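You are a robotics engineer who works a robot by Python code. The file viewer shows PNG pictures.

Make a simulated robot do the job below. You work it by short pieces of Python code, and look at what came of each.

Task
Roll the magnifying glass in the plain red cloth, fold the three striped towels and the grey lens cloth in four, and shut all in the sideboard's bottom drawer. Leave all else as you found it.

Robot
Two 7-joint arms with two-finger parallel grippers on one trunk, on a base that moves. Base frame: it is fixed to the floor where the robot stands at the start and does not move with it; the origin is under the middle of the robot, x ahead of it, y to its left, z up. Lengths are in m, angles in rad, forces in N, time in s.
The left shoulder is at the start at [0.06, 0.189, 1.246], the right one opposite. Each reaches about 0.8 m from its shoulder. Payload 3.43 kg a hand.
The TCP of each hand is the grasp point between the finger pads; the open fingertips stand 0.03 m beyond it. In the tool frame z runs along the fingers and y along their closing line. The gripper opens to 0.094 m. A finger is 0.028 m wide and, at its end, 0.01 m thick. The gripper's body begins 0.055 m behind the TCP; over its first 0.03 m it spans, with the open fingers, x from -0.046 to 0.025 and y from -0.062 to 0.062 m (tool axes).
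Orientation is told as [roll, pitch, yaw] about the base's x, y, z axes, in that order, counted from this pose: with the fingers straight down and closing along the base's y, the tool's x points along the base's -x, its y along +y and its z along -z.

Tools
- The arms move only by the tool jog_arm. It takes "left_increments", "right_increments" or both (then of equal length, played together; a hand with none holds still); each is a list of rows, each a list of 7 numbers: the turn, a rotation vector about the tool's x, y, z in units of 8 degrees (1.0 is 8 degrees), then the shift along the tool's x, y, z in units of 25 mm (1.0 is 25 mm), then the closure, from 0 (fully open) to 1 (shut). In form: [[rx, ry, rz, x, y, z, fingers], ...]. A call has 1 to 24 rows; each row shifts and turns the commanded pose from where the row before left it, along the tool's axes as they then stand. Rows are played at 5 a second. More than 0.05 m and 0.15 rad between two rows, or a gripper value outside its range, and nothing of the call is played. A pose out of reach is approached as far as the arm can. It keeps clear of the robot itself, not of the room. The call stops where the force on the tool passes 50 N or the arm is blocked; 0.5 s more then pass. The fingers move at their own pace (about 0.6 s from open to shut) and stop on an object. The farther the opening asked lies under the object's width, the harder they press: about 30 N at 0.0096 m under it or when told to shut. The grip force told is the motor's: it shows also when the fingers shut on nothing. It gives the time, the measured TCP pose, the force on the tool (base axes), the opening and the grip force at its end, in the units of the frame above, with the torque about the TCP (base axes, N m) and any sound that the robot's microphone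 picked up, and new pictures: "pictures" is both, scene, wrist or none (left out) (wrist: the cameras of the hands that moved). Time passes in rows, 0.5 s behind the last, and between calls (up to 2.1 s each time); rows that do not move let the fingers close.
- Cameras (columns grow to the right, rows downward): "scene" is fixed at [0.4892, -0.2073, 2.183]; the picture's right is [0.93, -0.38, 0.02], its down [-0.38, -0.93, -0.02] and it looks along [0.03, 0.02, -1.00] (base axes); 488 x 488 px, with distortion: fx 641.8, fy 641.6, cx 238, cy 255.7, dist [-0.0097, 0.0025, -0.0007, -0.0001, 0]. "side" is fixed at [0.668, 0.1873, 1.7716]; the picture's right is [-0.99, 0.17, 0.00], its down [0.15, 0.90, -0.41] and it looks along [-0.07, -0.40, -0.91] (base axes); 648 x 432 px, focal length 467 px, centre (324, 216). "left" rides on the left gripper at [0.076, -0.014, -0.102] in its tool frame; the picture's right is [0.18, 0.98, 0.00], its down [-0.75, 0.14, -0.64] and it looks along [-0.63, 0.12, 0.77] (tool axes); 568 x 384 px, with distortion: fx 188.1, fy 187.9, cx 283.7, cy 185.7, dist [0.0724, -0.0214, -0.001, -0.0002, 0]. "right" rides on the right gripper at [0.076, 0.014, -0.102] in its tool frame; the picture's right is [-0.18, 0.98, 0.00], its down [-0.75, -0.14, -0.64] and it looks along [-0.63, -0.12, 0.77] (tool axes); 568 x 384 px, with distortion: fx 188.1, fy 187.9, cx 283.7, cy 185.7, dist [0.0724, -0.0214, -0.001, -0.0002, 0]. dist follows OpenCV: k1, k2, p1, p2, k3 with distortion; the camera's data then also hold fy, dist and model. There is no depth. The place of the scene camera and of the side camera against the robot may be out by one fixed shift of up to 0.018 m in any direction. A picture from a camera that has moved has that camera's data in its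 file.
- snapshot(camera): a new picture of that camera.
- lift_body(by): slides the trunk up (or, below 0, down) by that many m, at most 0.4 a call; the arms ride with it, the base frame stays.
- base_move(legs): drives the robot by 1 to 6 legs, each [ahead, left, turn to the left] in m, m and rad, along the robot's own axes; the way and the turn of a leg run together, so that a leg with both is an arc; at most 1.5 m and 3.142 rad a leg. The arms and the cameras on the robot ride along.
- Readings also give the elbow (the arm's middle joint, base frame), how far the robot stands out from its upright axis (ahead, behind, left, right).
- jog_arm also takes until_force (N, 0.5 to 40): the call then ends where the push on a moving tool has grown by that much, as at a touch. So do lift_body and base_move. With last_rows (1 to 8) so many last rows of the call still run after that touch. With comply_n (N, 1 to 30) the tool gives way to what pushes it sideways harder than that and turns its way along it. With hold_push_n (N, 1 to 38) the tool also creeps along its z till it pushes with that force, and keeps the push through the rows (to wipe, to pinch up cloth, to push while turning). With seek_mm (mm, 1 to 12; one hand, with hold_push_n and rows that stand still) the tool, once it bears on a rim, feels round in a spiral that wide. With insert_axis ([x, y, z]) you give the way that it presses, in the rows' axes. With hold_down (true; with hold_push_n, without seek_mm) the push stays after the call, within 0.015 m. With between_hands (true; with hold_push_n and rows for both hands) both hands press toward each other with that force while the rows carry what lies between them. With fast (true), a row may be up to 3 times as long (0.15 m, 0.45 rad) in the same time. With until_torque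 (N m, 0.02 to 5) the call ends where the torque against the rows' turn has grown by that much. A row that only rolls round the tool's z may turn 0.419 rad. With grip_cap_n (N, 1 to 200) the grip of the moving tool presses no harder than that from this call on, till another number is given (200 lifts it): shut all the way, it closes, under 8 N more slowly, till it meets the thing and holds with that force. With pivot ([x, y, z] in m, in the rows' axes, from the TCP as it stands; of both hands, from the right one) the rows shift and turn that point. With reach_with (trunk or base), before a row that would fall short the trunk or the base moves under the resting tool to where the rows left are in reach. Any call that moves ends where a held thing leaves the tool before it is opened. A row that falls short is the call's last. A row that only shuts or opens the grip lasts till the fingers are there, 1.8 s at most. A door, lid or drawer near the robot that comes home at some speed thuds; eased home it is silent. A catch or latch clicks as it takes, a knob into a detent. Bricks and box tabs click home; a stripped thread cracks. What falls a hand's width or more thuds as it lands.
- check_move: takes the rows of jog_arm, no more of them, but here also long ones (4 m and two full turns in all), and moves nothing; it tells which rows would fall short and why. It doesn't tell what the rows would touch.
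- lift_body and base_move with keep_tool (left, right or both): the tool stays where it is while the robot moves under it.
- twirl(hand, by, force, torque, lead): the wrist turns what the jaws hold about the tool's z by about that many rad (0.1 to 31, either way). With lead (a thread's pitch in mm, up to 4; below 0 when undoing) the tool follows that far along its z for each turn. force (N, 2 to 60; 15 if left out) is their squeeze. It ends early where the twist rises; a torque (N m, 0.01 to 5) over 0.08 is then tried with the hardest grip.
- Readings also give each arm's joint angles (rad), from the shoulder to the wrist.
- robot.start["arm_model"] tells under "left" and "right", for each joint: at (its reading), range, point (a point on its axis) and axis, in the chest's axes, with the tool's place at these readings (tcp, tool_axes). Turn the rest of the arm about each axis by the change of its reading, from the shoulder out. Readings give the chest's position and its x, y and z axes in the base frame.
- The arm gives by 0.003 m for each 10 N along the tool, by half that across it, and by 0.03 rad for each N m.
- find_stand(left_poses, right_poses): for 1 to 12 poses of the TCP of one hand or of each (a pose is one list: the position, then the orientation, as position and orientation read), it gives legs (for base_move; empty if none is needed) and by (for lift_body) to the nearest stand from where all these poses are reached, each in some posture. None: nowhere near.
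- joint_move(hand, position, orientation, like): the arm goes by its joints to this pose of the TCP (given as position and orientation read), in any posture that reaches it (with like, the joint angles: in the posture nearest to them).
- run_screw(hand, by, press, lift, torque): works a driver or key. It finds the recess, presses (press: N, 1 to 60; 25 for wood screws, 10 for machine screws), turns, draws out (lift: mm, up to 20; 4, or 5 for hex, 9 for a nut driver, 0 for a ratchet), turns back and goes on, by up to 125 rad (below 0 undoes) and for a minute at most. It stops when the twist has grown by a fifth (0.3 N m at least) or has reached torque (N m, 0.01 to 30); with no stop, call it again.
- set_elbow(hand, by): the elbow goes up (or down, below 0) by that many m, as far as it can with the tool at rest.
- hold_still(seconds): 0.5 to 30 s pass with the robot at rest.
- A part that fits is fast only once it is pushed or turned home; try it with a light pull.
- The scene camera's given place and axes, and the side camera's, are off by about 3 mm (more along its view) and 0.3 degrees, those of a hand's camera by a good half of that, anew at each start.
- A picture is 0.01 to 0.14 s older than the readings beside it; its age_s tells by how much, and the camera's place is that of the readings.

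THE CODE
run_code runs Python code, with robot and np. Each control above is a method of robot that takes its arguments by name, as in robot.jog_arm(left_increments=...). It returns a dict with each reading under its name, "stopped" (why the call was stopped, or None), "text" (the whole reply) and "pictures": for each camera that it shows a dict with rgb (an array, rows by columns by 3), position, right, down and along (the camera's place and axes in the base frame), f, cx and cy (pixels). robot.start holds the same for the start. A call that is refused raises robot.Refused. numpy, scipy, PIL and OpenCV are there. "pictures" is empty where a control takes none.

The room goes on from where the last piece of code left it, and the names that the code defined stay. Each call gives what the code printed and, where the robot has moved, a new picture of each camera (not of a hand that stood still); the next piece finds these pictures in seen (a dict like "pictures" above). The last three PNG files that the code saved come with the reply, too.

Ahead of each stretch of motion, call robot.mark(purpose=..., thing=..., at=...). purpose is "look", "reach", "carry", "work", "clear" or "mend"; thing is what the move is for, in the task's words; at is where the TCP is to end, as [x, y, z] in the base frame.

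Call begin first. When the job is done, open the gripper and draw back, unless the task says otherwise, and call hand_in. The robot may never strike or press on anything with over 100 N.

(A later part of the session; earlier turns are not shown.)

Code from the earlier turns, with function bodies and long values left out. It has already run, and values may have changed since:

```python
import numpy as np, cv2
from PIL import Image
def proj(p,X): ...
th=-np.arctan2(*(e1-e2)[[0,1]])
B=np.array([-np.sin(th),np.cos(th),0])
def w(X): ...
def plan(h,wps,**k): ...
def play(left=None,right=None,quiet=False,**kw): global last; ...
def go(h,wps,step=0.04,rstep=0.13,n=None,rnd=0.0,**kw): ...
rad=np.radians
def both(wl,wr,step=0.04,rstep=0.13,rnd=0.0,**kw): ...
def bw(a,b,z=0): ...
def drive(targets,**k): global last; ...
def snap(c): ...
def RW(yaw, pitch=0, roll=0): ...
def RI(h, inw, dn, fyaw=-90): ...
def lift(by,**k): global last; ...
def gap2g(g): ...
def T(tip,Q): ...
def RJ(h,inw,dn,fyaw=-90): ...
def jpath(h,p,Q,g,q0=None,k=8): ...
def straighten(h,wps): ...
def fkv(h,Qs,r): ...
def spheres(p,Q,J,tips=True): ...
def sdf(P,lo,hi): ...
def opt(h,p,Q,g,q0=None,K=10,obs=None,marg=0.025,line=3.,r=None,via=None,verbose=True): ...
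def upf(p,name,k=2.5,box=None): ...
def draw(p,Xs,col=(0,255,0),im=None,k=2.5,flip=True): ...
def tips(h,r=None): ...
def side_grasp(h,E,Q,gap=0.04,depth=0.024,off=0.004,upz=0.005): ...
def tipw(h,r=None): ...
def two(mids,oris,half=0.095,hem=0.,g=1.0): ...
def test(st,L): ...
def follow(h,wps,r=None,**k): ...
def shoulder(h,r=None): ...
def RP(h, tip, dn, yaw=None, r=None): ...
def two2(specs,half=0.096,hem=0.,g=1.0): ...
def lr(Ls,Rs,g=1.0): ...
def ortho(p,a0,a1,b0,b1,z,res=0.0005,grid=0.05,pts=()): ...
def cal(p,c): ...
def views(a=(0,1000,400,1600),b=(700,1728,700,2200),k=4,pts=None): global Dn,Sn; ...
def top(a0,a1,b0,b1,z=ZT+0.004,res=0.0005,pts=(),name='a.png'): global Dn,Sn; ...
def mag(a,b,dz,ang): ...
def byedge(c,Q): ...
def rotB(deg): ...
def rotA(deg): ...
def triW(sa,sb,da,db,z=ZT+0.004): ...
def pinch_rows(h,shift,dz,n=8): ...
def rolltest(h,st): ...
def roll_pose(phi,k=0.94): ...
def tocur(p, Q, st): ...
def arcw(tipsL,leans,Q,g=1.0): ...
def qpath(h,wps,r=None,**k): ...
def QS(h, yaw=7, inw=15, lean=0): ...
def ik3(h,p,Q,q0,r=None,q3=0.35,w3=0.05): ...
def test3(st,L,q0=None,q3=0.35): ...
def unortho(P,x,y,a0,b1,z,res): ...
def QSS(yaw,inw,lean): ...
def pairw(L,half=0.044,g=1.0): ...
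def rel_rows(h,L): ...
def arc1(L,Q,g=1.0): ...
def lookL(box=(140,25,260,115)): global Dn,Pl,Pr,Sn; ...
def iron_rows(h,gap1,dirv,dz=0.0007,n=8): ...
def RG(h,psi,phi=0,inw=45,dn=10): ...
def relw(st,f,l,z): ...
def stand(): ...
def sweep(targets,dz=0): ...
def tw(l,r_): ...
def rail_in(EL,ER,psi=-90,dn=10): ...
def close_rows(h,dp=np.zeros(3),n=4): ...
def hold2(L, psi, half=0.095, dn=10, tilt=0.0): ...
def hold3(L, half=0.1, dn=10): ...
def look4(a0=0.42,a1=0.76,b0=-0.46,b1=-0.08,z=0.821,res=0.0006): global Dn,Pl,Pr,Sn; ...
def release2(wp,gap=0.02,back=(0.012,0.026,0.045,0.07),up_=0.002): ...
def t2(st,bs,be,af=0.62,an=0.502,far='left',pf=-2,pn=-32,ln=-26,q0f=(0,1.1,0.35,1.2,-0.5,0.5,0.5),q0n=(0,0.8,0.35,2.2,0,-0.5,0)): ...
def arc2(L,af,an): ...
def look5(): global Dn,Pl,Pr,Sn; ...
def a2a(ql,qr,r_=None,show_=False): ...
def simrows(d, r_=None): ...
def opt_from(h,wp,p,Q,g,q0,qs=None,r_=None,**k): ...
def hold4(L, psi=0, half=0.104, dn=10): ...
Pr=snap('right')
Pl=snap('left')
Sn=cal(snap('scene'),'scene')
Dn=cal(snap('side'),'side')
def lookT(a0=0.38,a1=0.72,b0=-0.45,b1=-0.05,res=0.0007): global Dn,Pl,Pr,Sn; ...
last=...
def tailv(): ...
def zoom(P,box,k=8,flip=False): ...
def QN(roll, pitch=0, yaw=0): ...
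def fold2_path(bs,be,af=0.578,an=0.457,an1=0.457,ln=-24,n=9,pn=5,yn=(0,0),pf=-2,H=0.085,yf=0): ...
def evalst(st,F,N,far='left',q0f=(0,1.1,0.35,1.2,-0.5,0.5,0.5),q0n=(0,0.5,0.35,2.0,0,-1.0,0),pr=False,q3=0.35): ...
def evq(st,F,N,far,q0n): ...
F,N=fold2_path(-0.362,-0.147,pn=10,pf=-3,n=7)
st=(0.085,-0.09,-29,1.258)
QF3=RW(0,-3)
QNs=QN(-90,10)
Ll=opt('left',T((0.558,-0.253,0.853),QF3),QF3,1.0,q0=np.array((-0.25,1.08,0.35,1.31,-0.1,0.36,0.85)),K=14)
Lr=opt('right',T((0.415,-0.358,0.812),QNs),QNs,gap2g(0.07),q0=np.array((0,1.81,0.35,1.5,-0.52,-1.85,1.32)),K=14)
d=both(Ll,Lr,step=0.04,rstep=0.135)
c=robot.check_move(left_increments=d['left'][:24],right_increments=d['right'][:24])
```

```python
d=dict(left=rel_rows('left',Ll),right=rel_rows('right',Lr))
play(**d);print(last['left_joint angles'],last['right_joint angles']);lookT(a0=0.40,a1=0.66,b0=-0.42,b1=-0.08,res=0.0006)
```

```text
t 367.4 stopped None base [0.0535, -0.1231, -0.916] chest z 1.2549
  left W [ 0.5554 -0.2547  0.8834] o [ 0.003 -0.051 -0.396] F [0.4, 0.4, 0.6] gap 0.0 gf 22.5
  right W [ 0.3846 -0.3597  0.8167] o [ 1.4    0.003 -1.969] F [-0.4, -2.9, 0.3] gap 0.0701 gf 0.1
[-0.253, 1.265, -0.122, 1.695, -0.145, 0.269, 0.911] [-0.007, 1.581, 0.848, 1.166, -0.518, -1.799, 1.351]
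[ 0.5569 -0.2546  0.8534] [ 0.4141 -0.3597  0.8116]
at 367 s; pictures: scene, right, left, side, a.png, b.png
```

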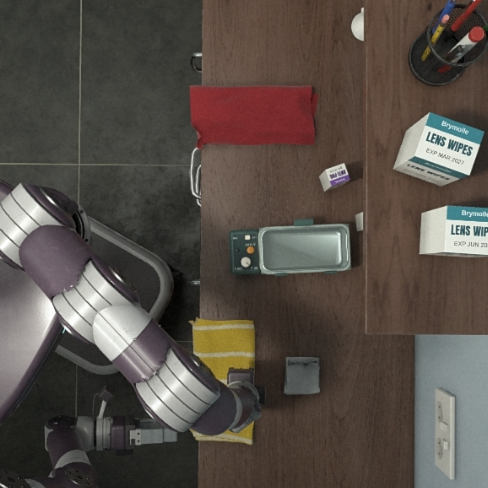

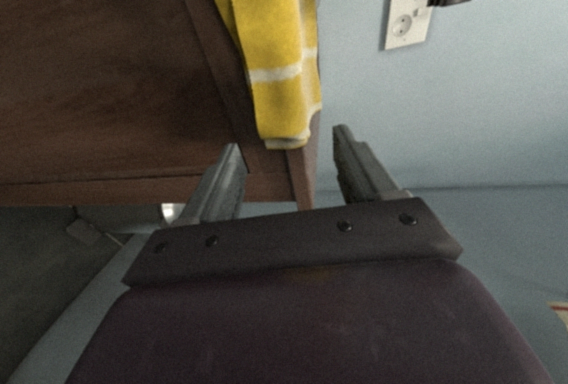

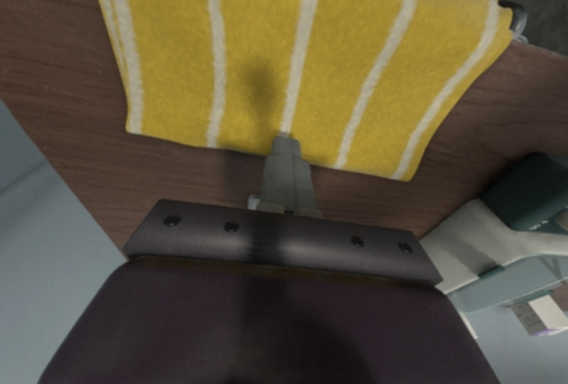

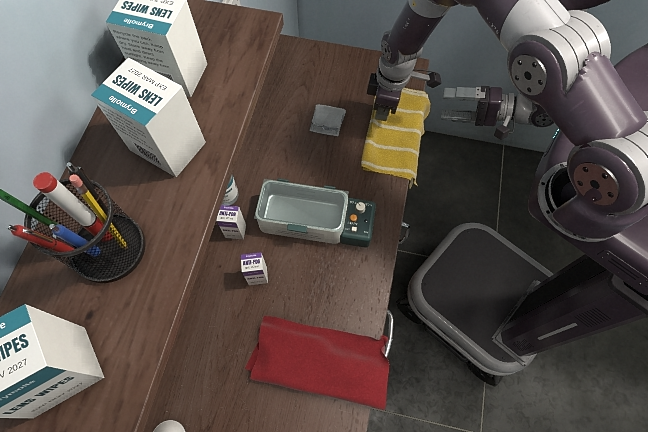

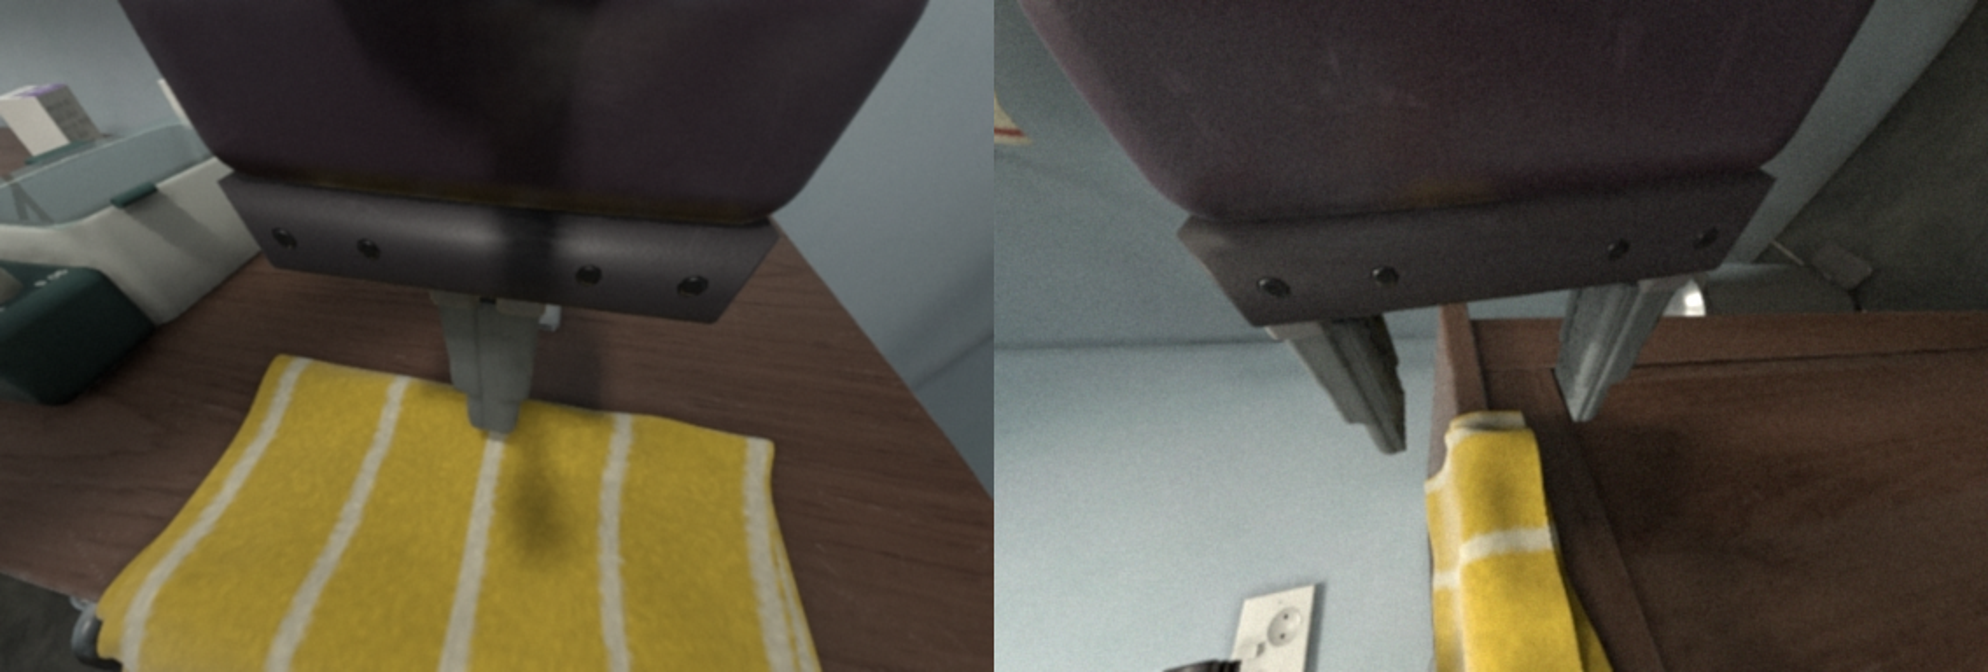

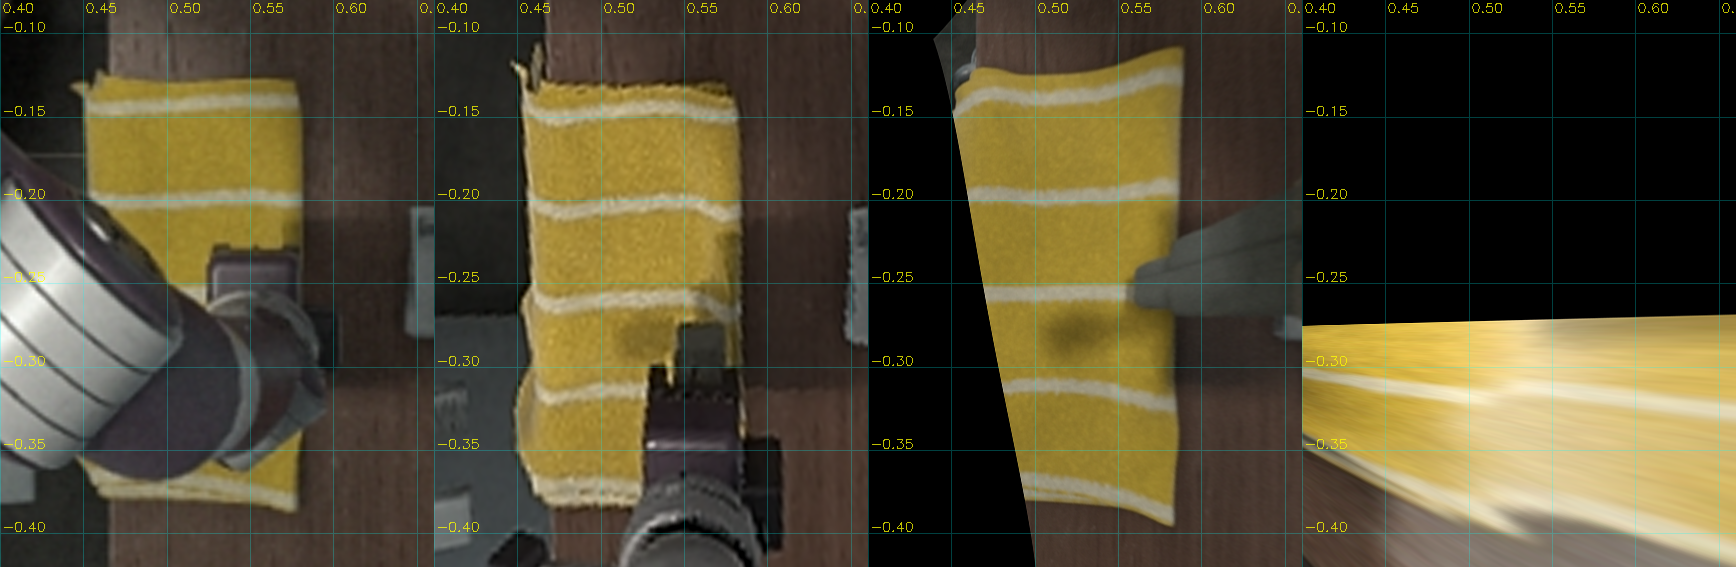

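```python
robot.mark(purpose='work',thing='yellow striped towel',at=[float(x) for x in T((0.576,-0.254,0.823),QF3)])
go('left',[(T((0.562,-0.254,0.831),QF3),QF3,1.0)],step=0.012)
go('left',[(T((0.562,-0.254,0.818),QF3),QF3,1.0)],step=0.002,until_force=2.5);print(tipw('left'))
```

```text
t 368.1 stopped None base [0.0534, -0.123, -0.916] chest z 1.2549
  left W [ 0.5612 -0.2538  0.8609] o [ 0.001 -0.053 -0.396] F [-0.2, 0.8, 0.5] gap 0.0 gf 22.4
t 370.1 stopped stopped in row 7 (left hand): the force on the tool changed by as much as was asked; the commanded pose now lies on the row's line, as far along as the tool got base [0.0535, -0.1231, -0.916] chest z 1.2549
  left W [ 0.5605 -0.2544  0.8517] o [ 0.001 -0.053 -0.396] F [0.7, 0.0, 1.5] gap 0.0 gf 22.1
[ 0.5621 -0.2543  0.8217]
at 370 s; pictures: scene, left, side
```

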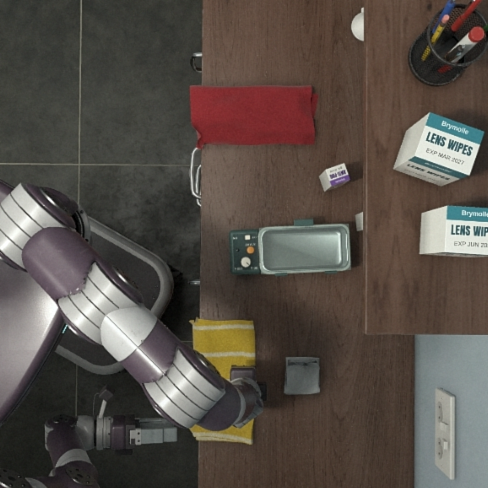

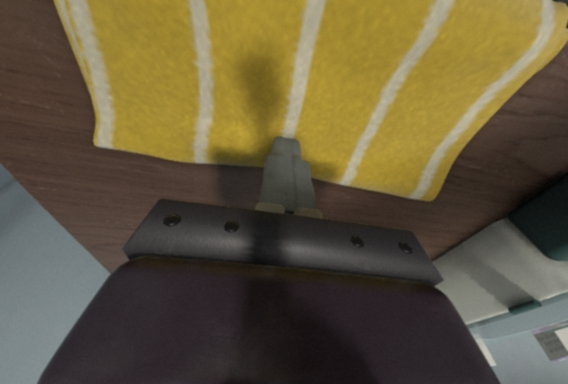

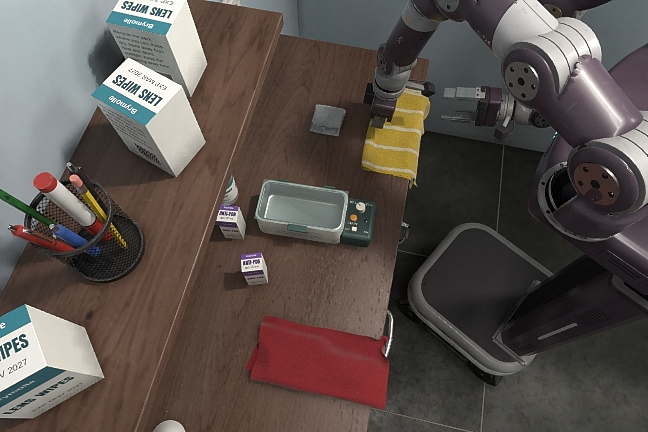

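```python
go('left',[(T((0.576,-0.254,0.8209),QF3),QF3,1.0)],step=0.004)
def lookF(a0=0.40,a1=0.66,b0=-0.42,b1=-0.08,res=0.0006,z=0.82):
    global Pr,Pl,Sn,Dn
    print(tipw('left'),tipw('right'))
    Pr=snap('right');Pl=snap('left');Sn=cal(snap('scene'),'scene');Dn=cal(snap('side'),'side')
    Image.fromarray(np.hstack([Pl['rgb'][:260,84:484][::-1,::-1],Pr['rgb'][:260,84:484][::-1,::-1]])).resize((1800,585),Image.BICUBIC).save('a.png')
    Image.fromarray(np.hstack([ortho(P,a0,a1,b0,b1,z,res) for P in(Sn,Dn,Pl)])).save('b.png')
lookF()
```

```text
t 371.2 stopped None base [0.0534, -0.123, -0.916] chest z 1.255
  left W [ 0.5745 -0.2542  0.8509] o [-0.007 -0.047 -0.405] F [-0.7, 0.8, 3.8] gap 0.0 gf 22.8
[ 0.5759 -0.2544  0.8209] [ 0.4135 -0.3594  0.8117]
at 372 s; pictures: scene, left, side, a.png, b.png
```

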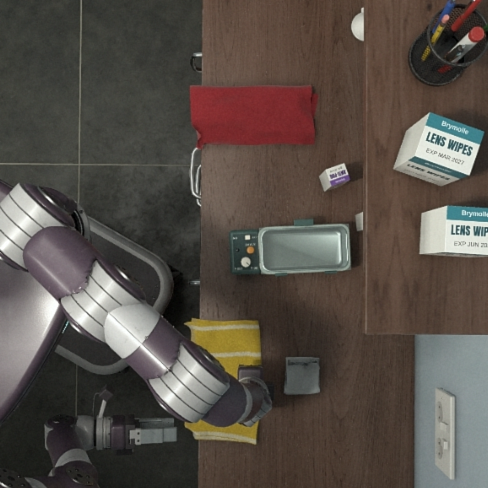

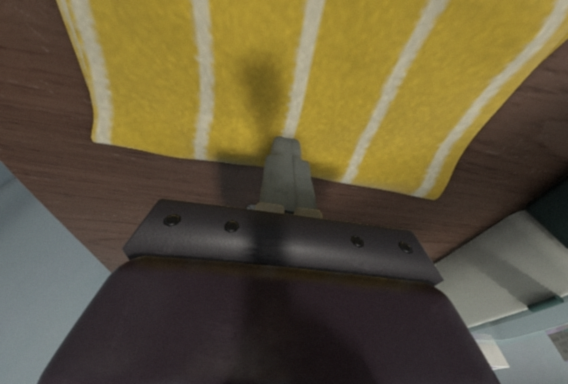

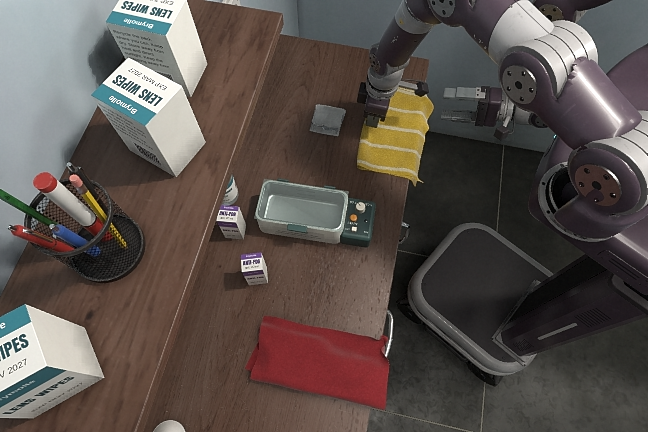

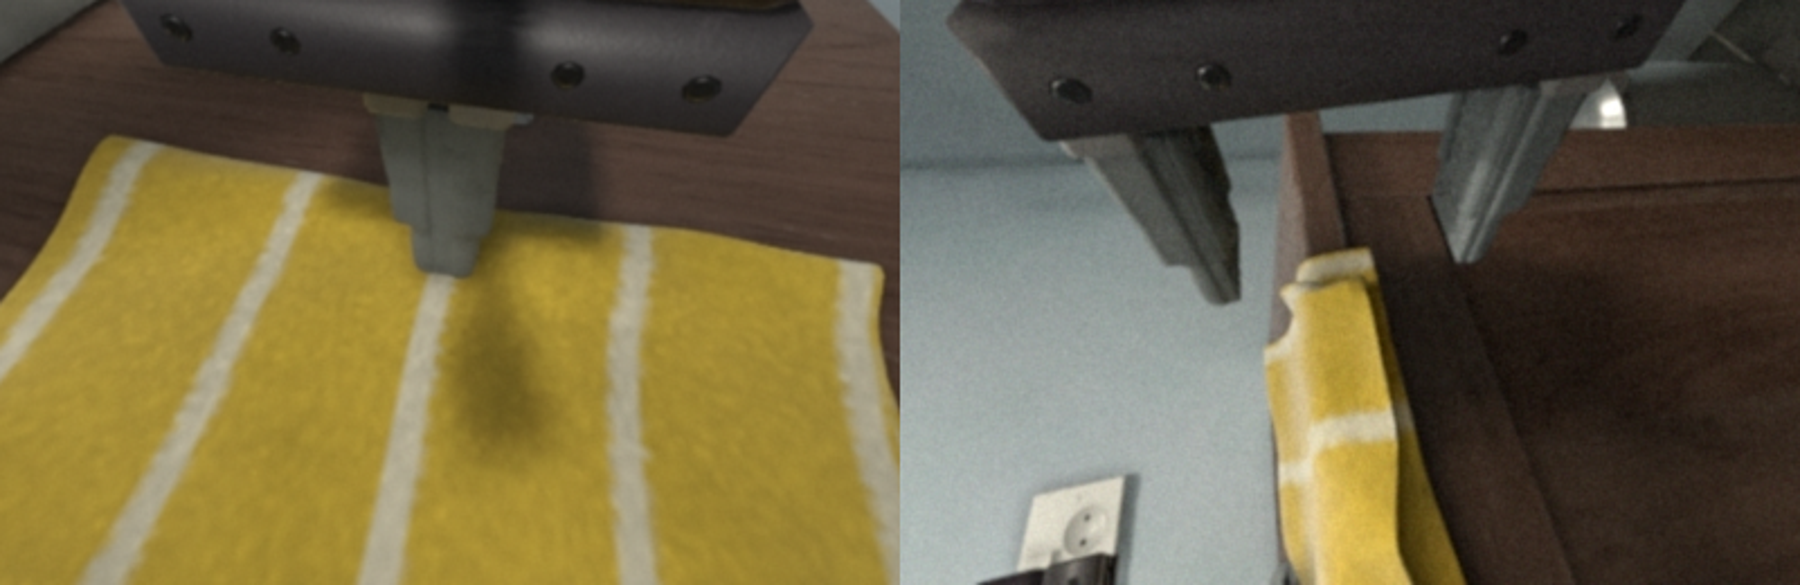

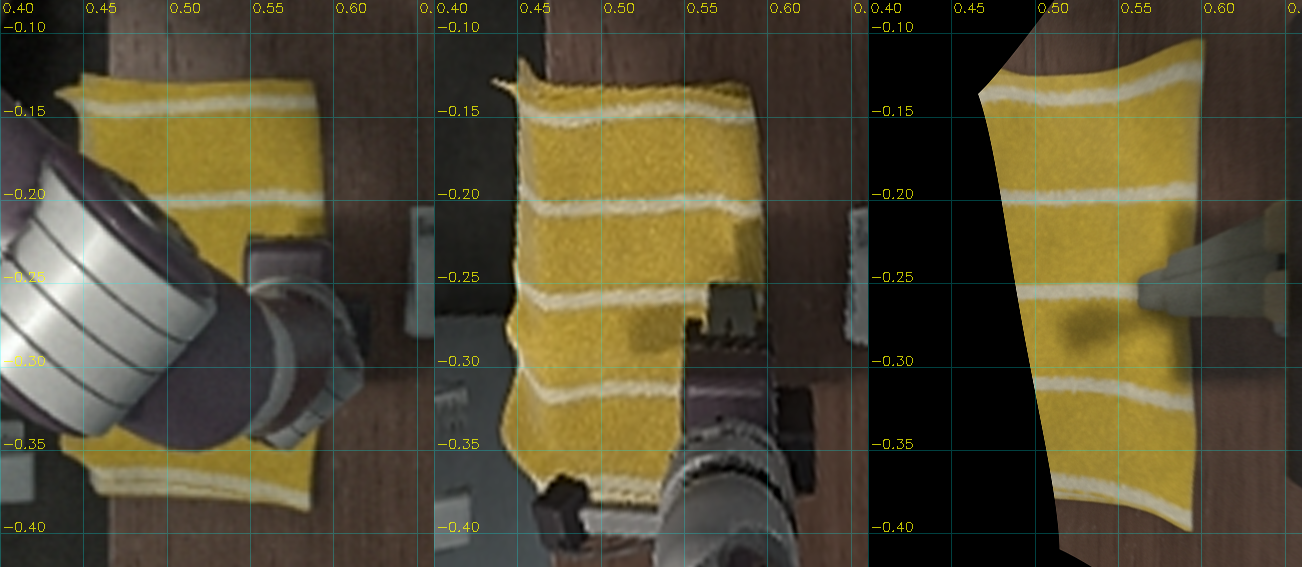

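```python
QFe=rotA(3)@QF3;g3=gap2g(0.031)
robot.mark(purpose='reach',thing='yellow striped towel',at=[float(x) for x in T((0.578,-0.374,0.821),QFe)])
L=[(T((0.576,-0.258,0.852),QF3),QF3,1.0),(T((0.577,-0.33,0.862),QF3),QF3,g3),(T((0.578,-0.374,0.85),QFe),QFe,g3)]
d=dict(left=plan('left',L,step=0.025,rnd=0.015));simrows(d)
print(robot.check_move(left_increments=plan('left',L+[(T((0.59,-0.389,0.82),QFe),QFe,g3)],step=0.025))['text'][:400])
```

```text
arm gaps [0.19  0.186 0.177 0.169 0.159 0.149 0.137] 
hand gaps [0.175 0.176 0.171 0.168 0.165 0.162 0.159] 
 {} [-0.4   1.62 -0.27  1.   -0.1   0.81  0.99] [-0.01  1.58  0.85  1.17 -0.51 -1.8   1.35]
left hand would fall short: row 8 (row 8: joint 6 at its end (1 is at the shoulder); short by 0.003 m and 0.0 rad; the last pose is in reach with the trunk moved by -0.05 m; with reach_with the robot looks for a place from which the rows are in reach)
at 372 s; pictures: scene, side
```

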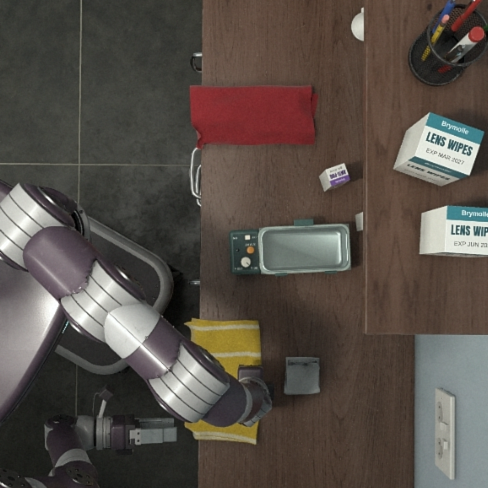

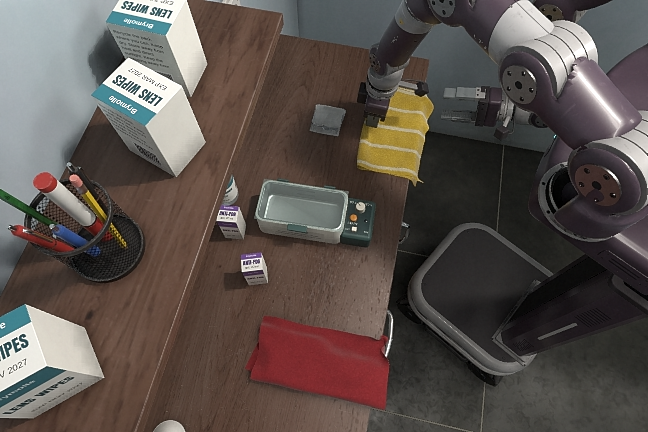

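```python
QF3=RW(0,-5.5);QFe=rotA(3)@QF3
L=[(T((0.576,-0.258,0.852),QF3),QF3,1.0),(T((0.577,-0.33,0.862),QF3),QF3,g3),(T((0.578,-0.374,0.85),QFe),QFe,g3)]
c=robot.check_move(left_increments=plan('left',L+[(T((0.579,-0.389,0.819),QFe),QFe,g3),(T((0.59,-0.385,0.83),QFe),QFe,g3)],step=0.025))['text'];print(c[:400])
if 'would fall short' not in c:
    go('left',L,step=0.025,rnd=0.015);lookF()
```

```text
every row is in reach
t 373.8 stopped None base [0.0534, -0.123, -0.916] chest z 1.2549
  left W [ 0.5755 -0.3756  0.8789] o [ 0.056 -0.098 -0.399] F [0.4, 0.8, 0.3] gap 0.0312 gf 0.1
[ 0.5784 -0.3739  0.8491] [ 0.4136 -0.3594  0.8119]
at 374 s; pictures: scene, left, side, a.png, b.png
```

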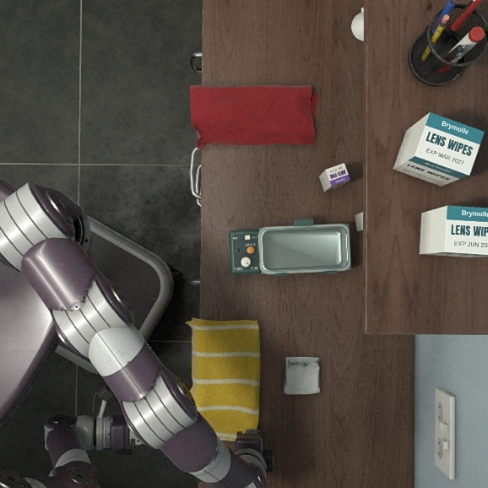

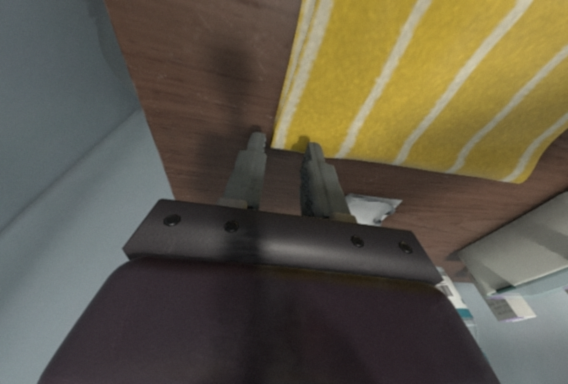

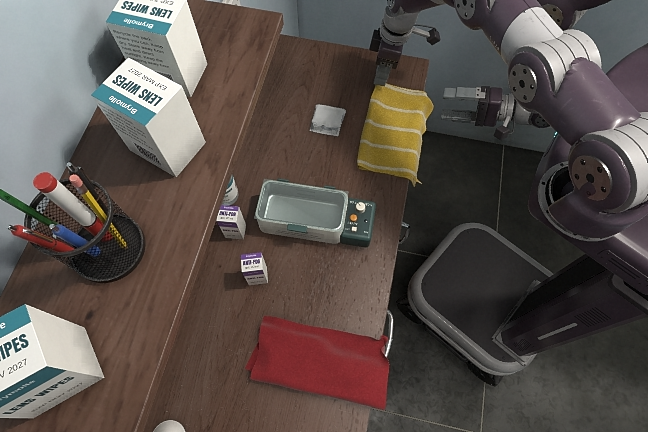

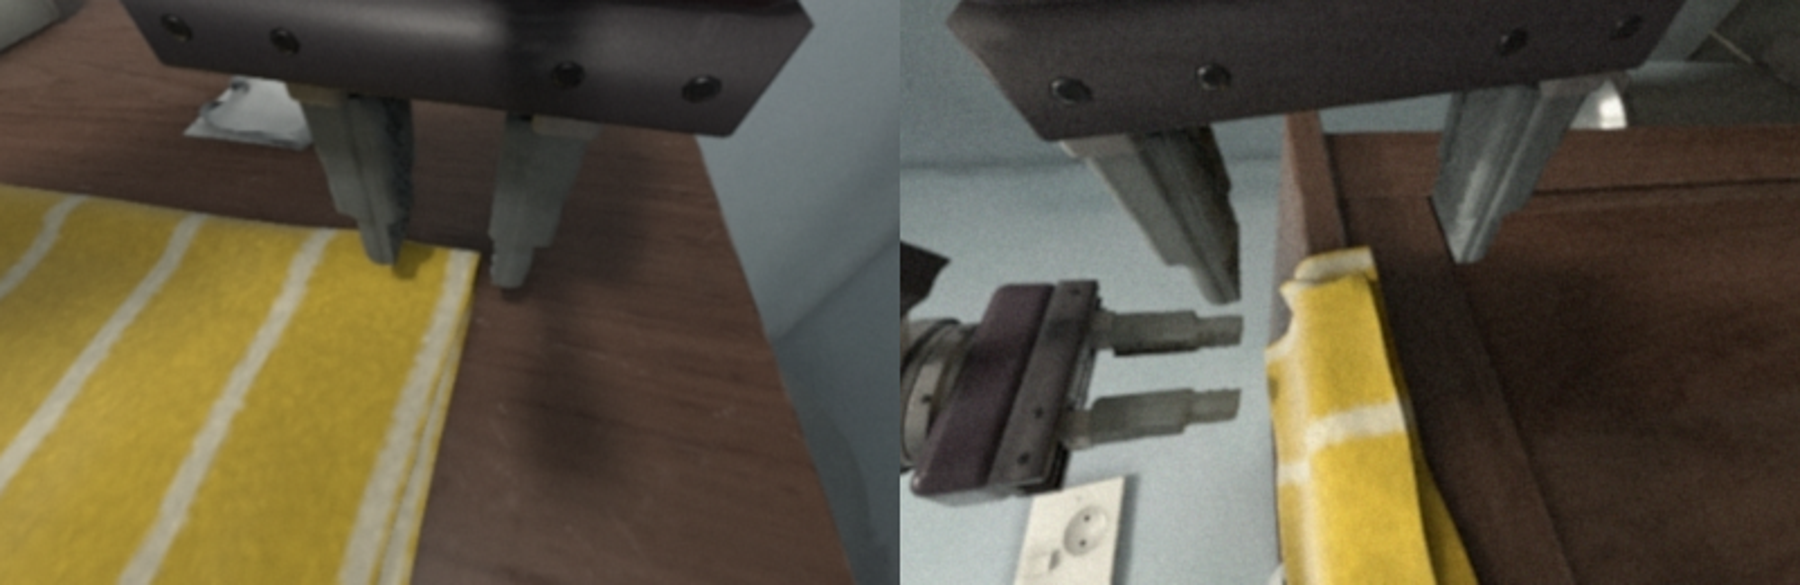

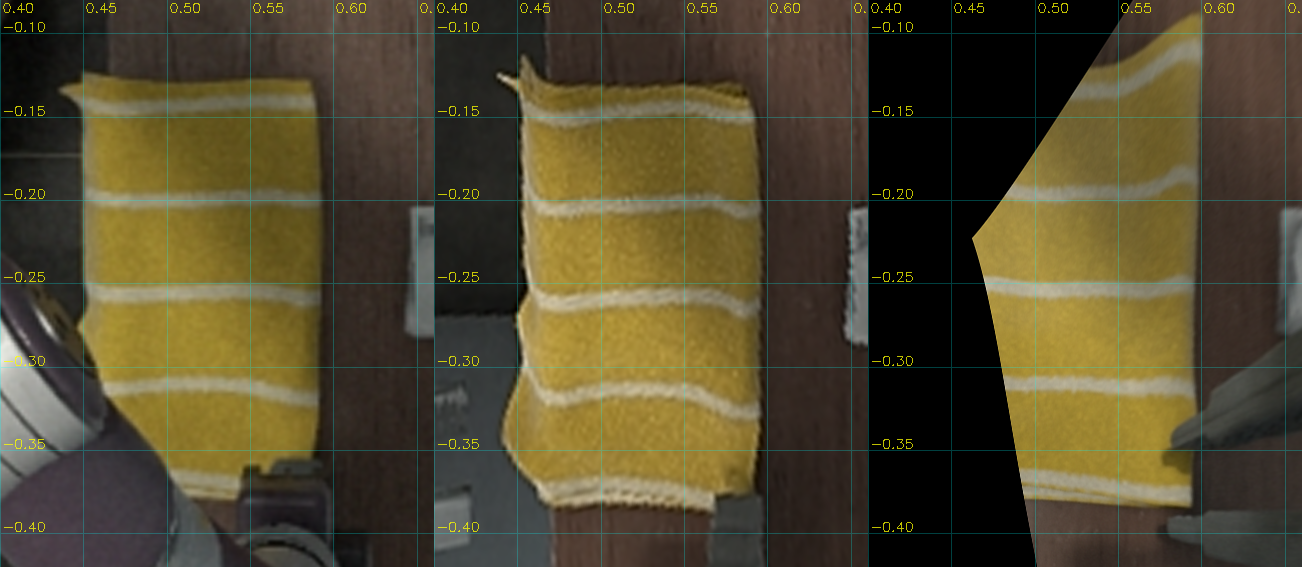

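```python
go('left',[(T((0.577,-0.3725,0.829),QFe),QFe,g3)],step=0.012)
go('left',[(T((0.577,-0.3725,0.817),QFe),QFe,g3)],step=0.002,until_force=2.5);print(tipw('left'))
play(left=pinch_rows('left',-B*0.0135,0.0010,n=7));lookF()
```

```text
t 374.8 stopped None base [0.0534, -0.1231, -0.916] chest z 1.2549
  left W [ 0.5741 -0.3746  0.8588] o [ 0.056 -0.099 -0.4  ] F [0.8, 0.6, 0.7] gap 0.0312 gf 0.0
t 376.5 stopped stopped in row 6 (left hand): the force on the tool changed by as much as was asked; the commanded pose now lies on the row's line, as far along as the tool got base [0.0534, -0.1231, -0.916] chest z 1.2549
  left W [ 0.5735 -0.373   0.8513] o [ 0.049 -0.098 -0.408] F [0.5, 0.2, 1.5] gap 0.0312 gf 0.2
[ 0.5765 -0.3715  0.8215]
t 378.4 stopped None base [0.0534, -0.123, -0.916] chest z 1.255
  left W [ 0.5747 -0.3863  0.8516] o [ 0.053 -0.094 -0.409] F [0.9, 2.4, 5.6] gap 0.0084 gf 8.7
[ 0.5775 -0.3848  0.8218] [ 0.4135 -0.3597  0.8117]
at 378 s; pictures: scene, left, side, a.png, b.png
```

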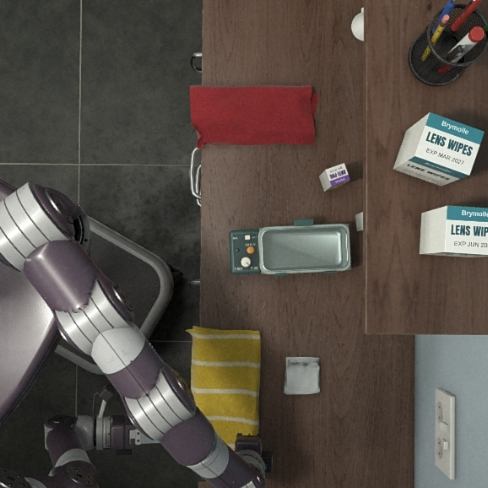

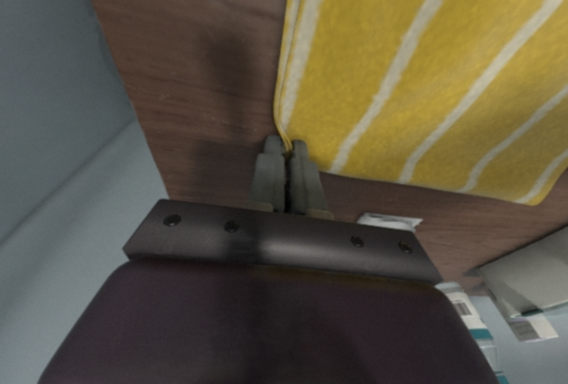

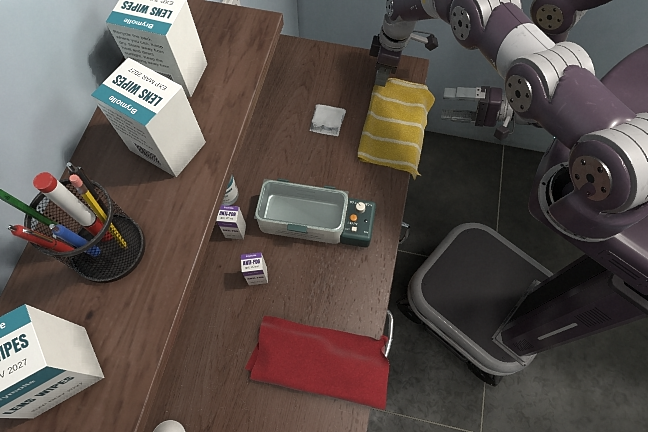

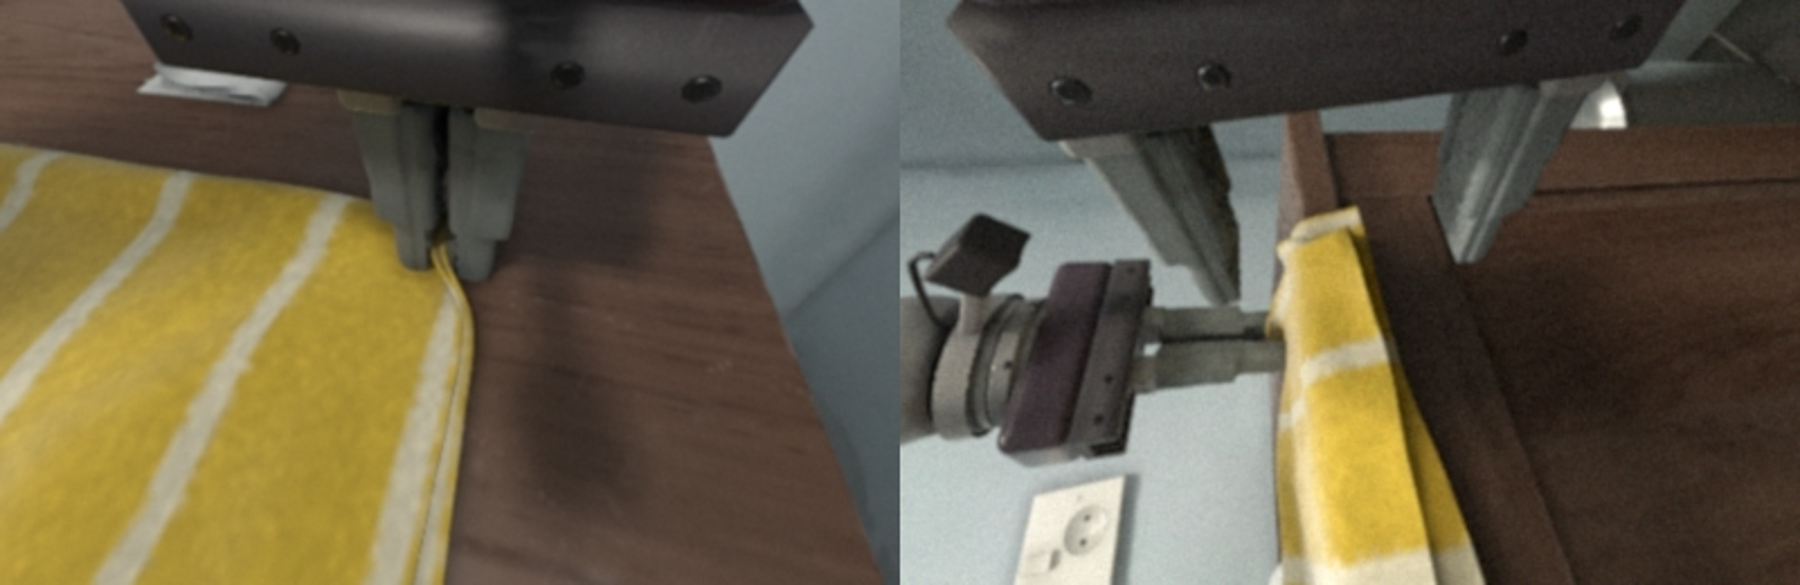

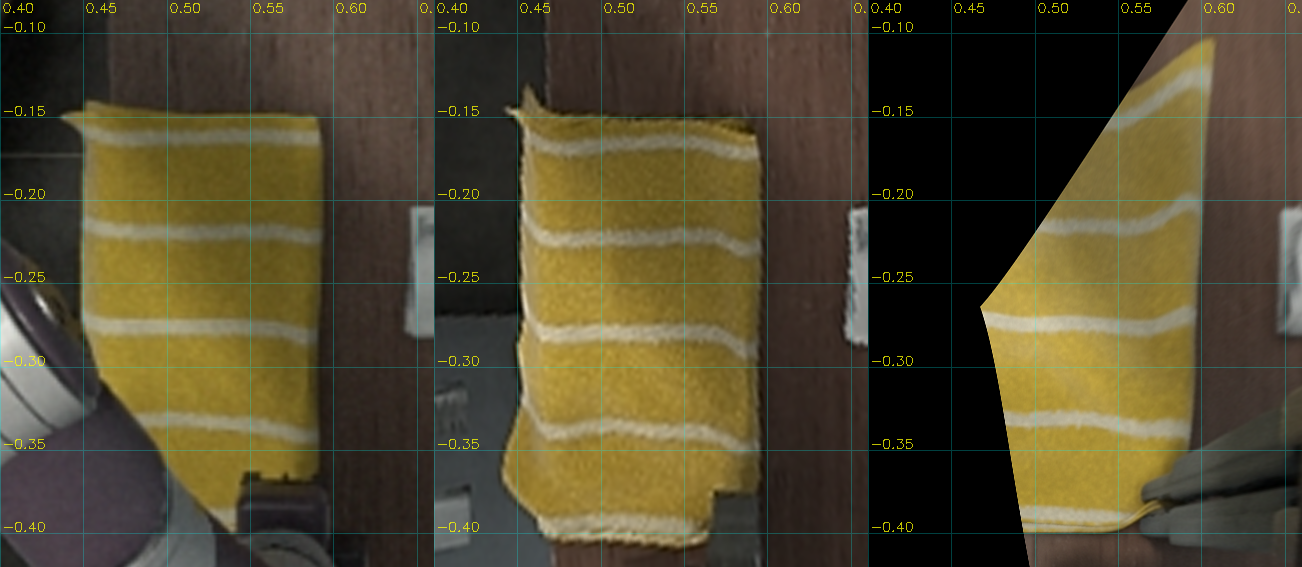

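```python
robot.mark(purpose='reach',thing='yellow striped towel',at=[float(x) for x in T((0.457,-0.38,0.815),QNs)])
d=both([(T((0.578,-0.386,0.828),QF3),QF3,1.0),(T((0.585,-0.385,0.838),QF3),QF3,1.0)],[(T((0.425,-0.381,0.808),QNs),QNs,gap2g(0.06))],step=0.008);simrows(d)
play(**d);lookF()
```

```text
arm gaps [0.132 0.139 0.143 0.148] 
hand gaps [0.138 0.139 0.142 0.144] 
 {} [-0.4   1.63 -0.23  0.97 -0.12  0.73  1.01] [ 0.07  1.59  0.81  1.13 -0.59 -1.72  1.36]
t 379.8 stopped None base [0.0534, -0.1231, -0.916] chest z 1.2549
  left W [ 0.5813 -0.3857  0.8655] o [-0.007 -0.101 -0.395] F [0.1, 0.7, 0.4] gap 0.0026 gf 30.2
  right W [ 0.3957 -0.3817  0.8126] o [ 1.4   -0.002 -1.97 ] F [-0.3, -2.7, 0.4] gap 0.0593 gf 0.1
[ 0.5843 -0.3859  0.8357] [ 0.4252 -0.3818  0.8075]
at 380 s; pictures: scene, right, left, side, a.png, b.png
```

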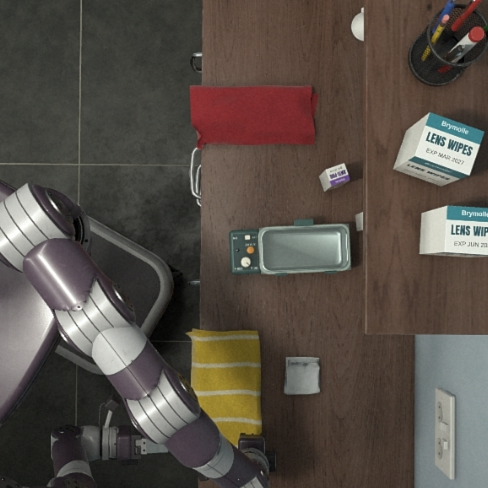

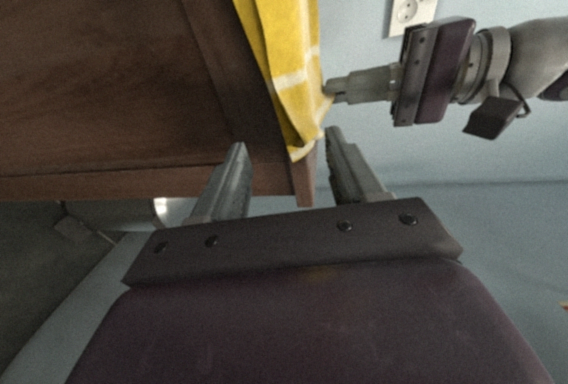

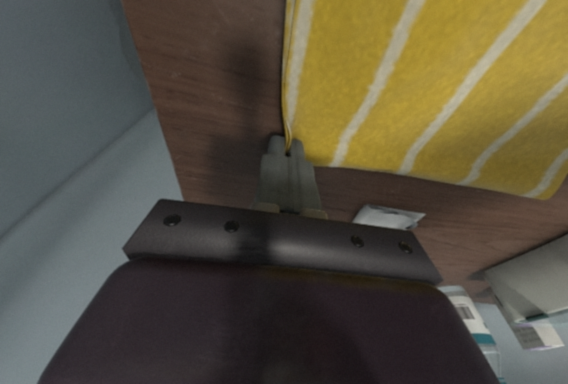

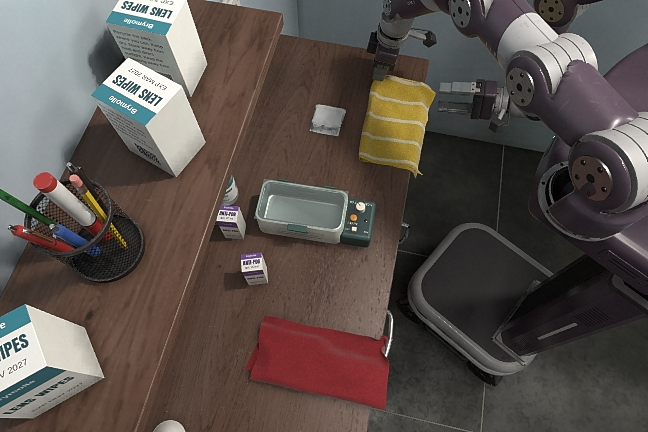

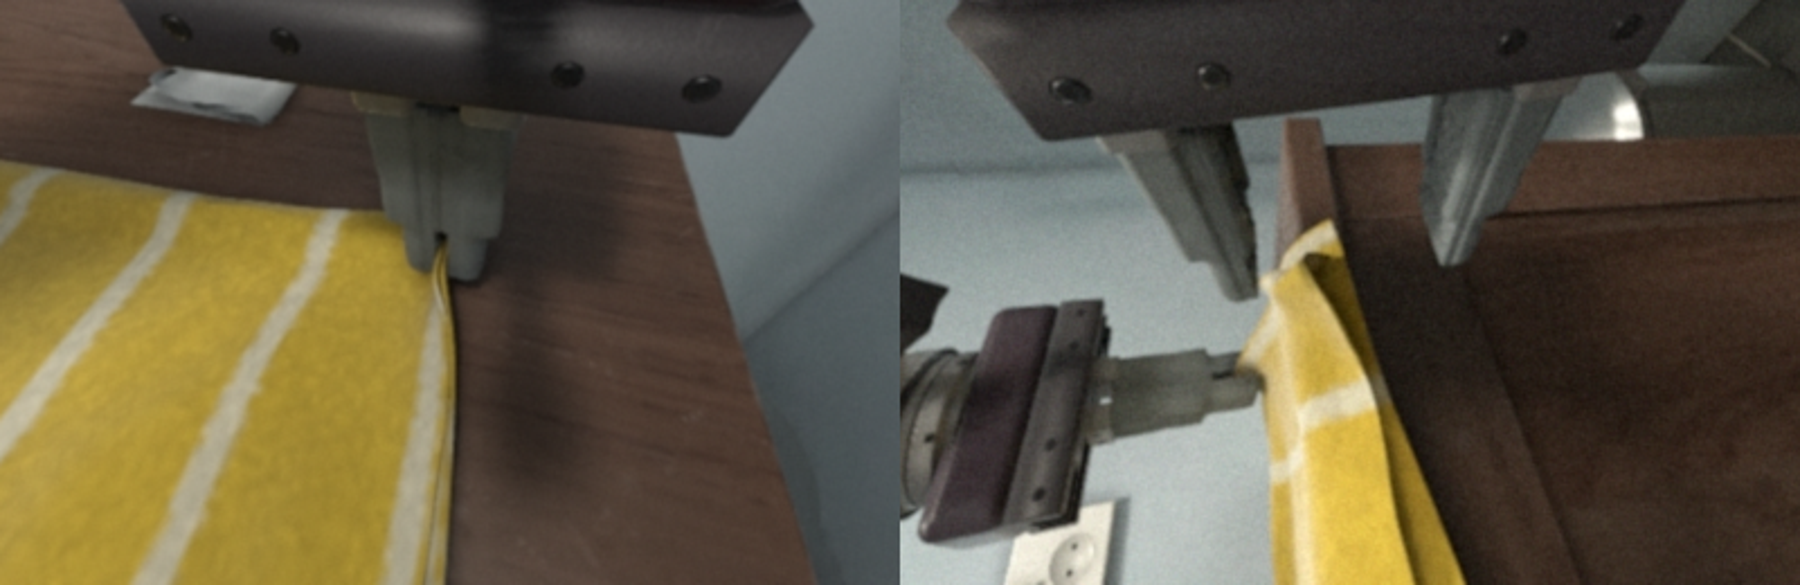

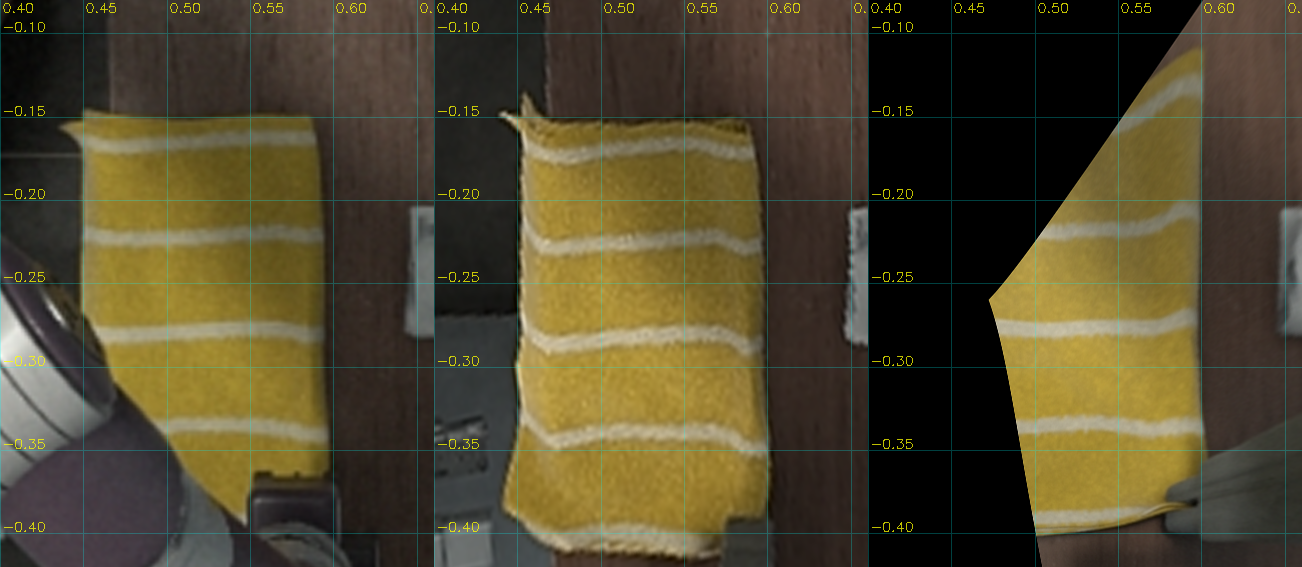

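```python
Image.fromarray(np.hstack([zoom(Pr,(250,70,340,215),k=6),zoom(Dn,(395,60,485,205),k=6)])).save('a.png')
print(proj(Pr,[bw(0.4623,-0.4887,0.817),bw(0.4623,-0.4887,0.7978),bw(0.45,-0.40,0.805)]).round(1))
```

```text
[[311.5 208.5]
 [296.9 208.5]
 [290.  156.1]]
at 380 s; pictures: a.png
```

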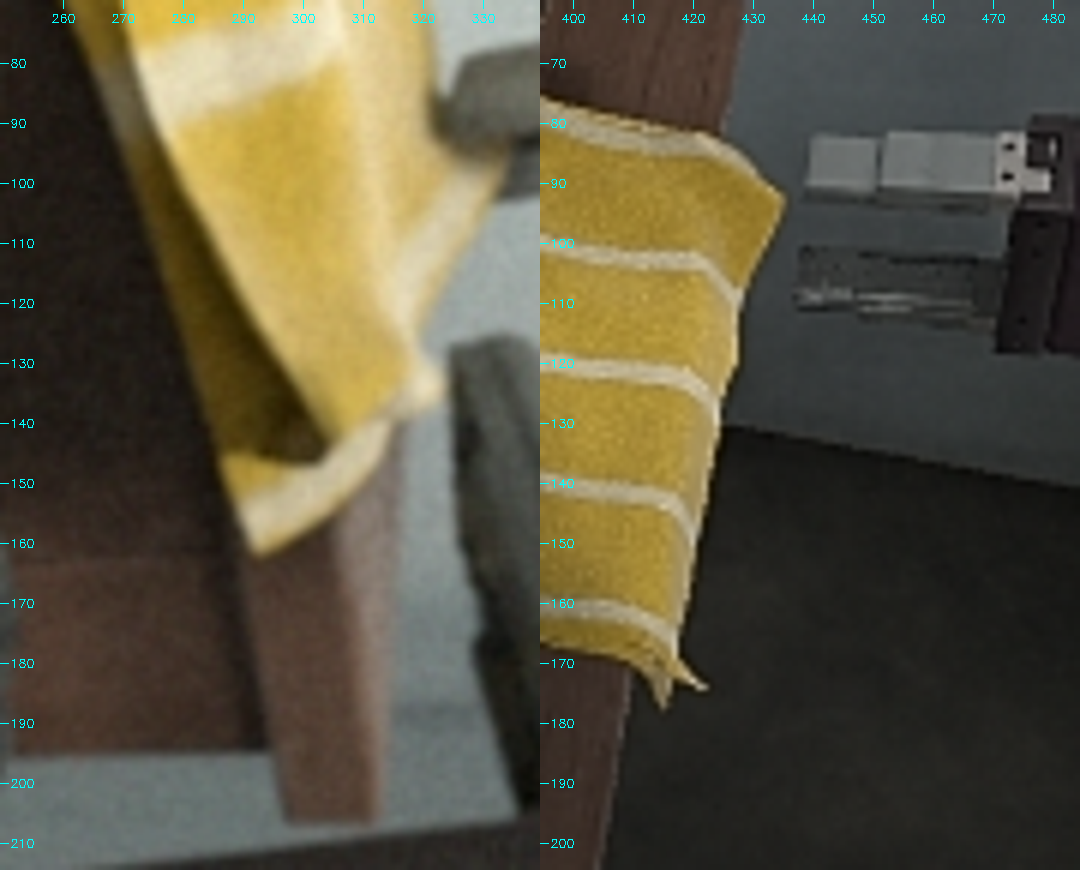

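```python
bn=-0.386
L=[(T((0.445,bn,0.809),QNs),QNs,gap2g(0.06)),(T((0.4635,bn,0.811),QNs),QNs,gap2g(0.056))]
go('right',L,step=0.014,until_force=6)
L=[(T((0.4590+0.0045*(1-t),bn,0.811+0.0095*t),QNs),QNs,gap2g(0.056*(1-t))) for t in np.linspace(0.2,1,5)];L+=[L[-1]]*2
play(right=rel_rows('right',L));lookF()
```

```text
t 381.7 stopped None base [0.0534, -0.1231, -0.916] chest z 1.2549
  right W [ 0.4341 -0.3851  0.8169] o [ 1.389  0.    -1.967] F [-0.4, -2.7, 0.4] gap 0.0562 gf 0.1
t 383.5 stopped None base [0.0534, -0.123, -0.916] chest z 1.2549
  right W [ 0.4287 -0.3859  0.8249] o [ 1.403  0.007 -1.967] F [0.0, -3.1, 0.5] gap 0.005 gf 30.1
[ 0.5843 -0.3859  0.8357] [ 0.4583 -0.3858  0.8199]
at 386 s; pictures: scene, right, side, a.png, b.png
```

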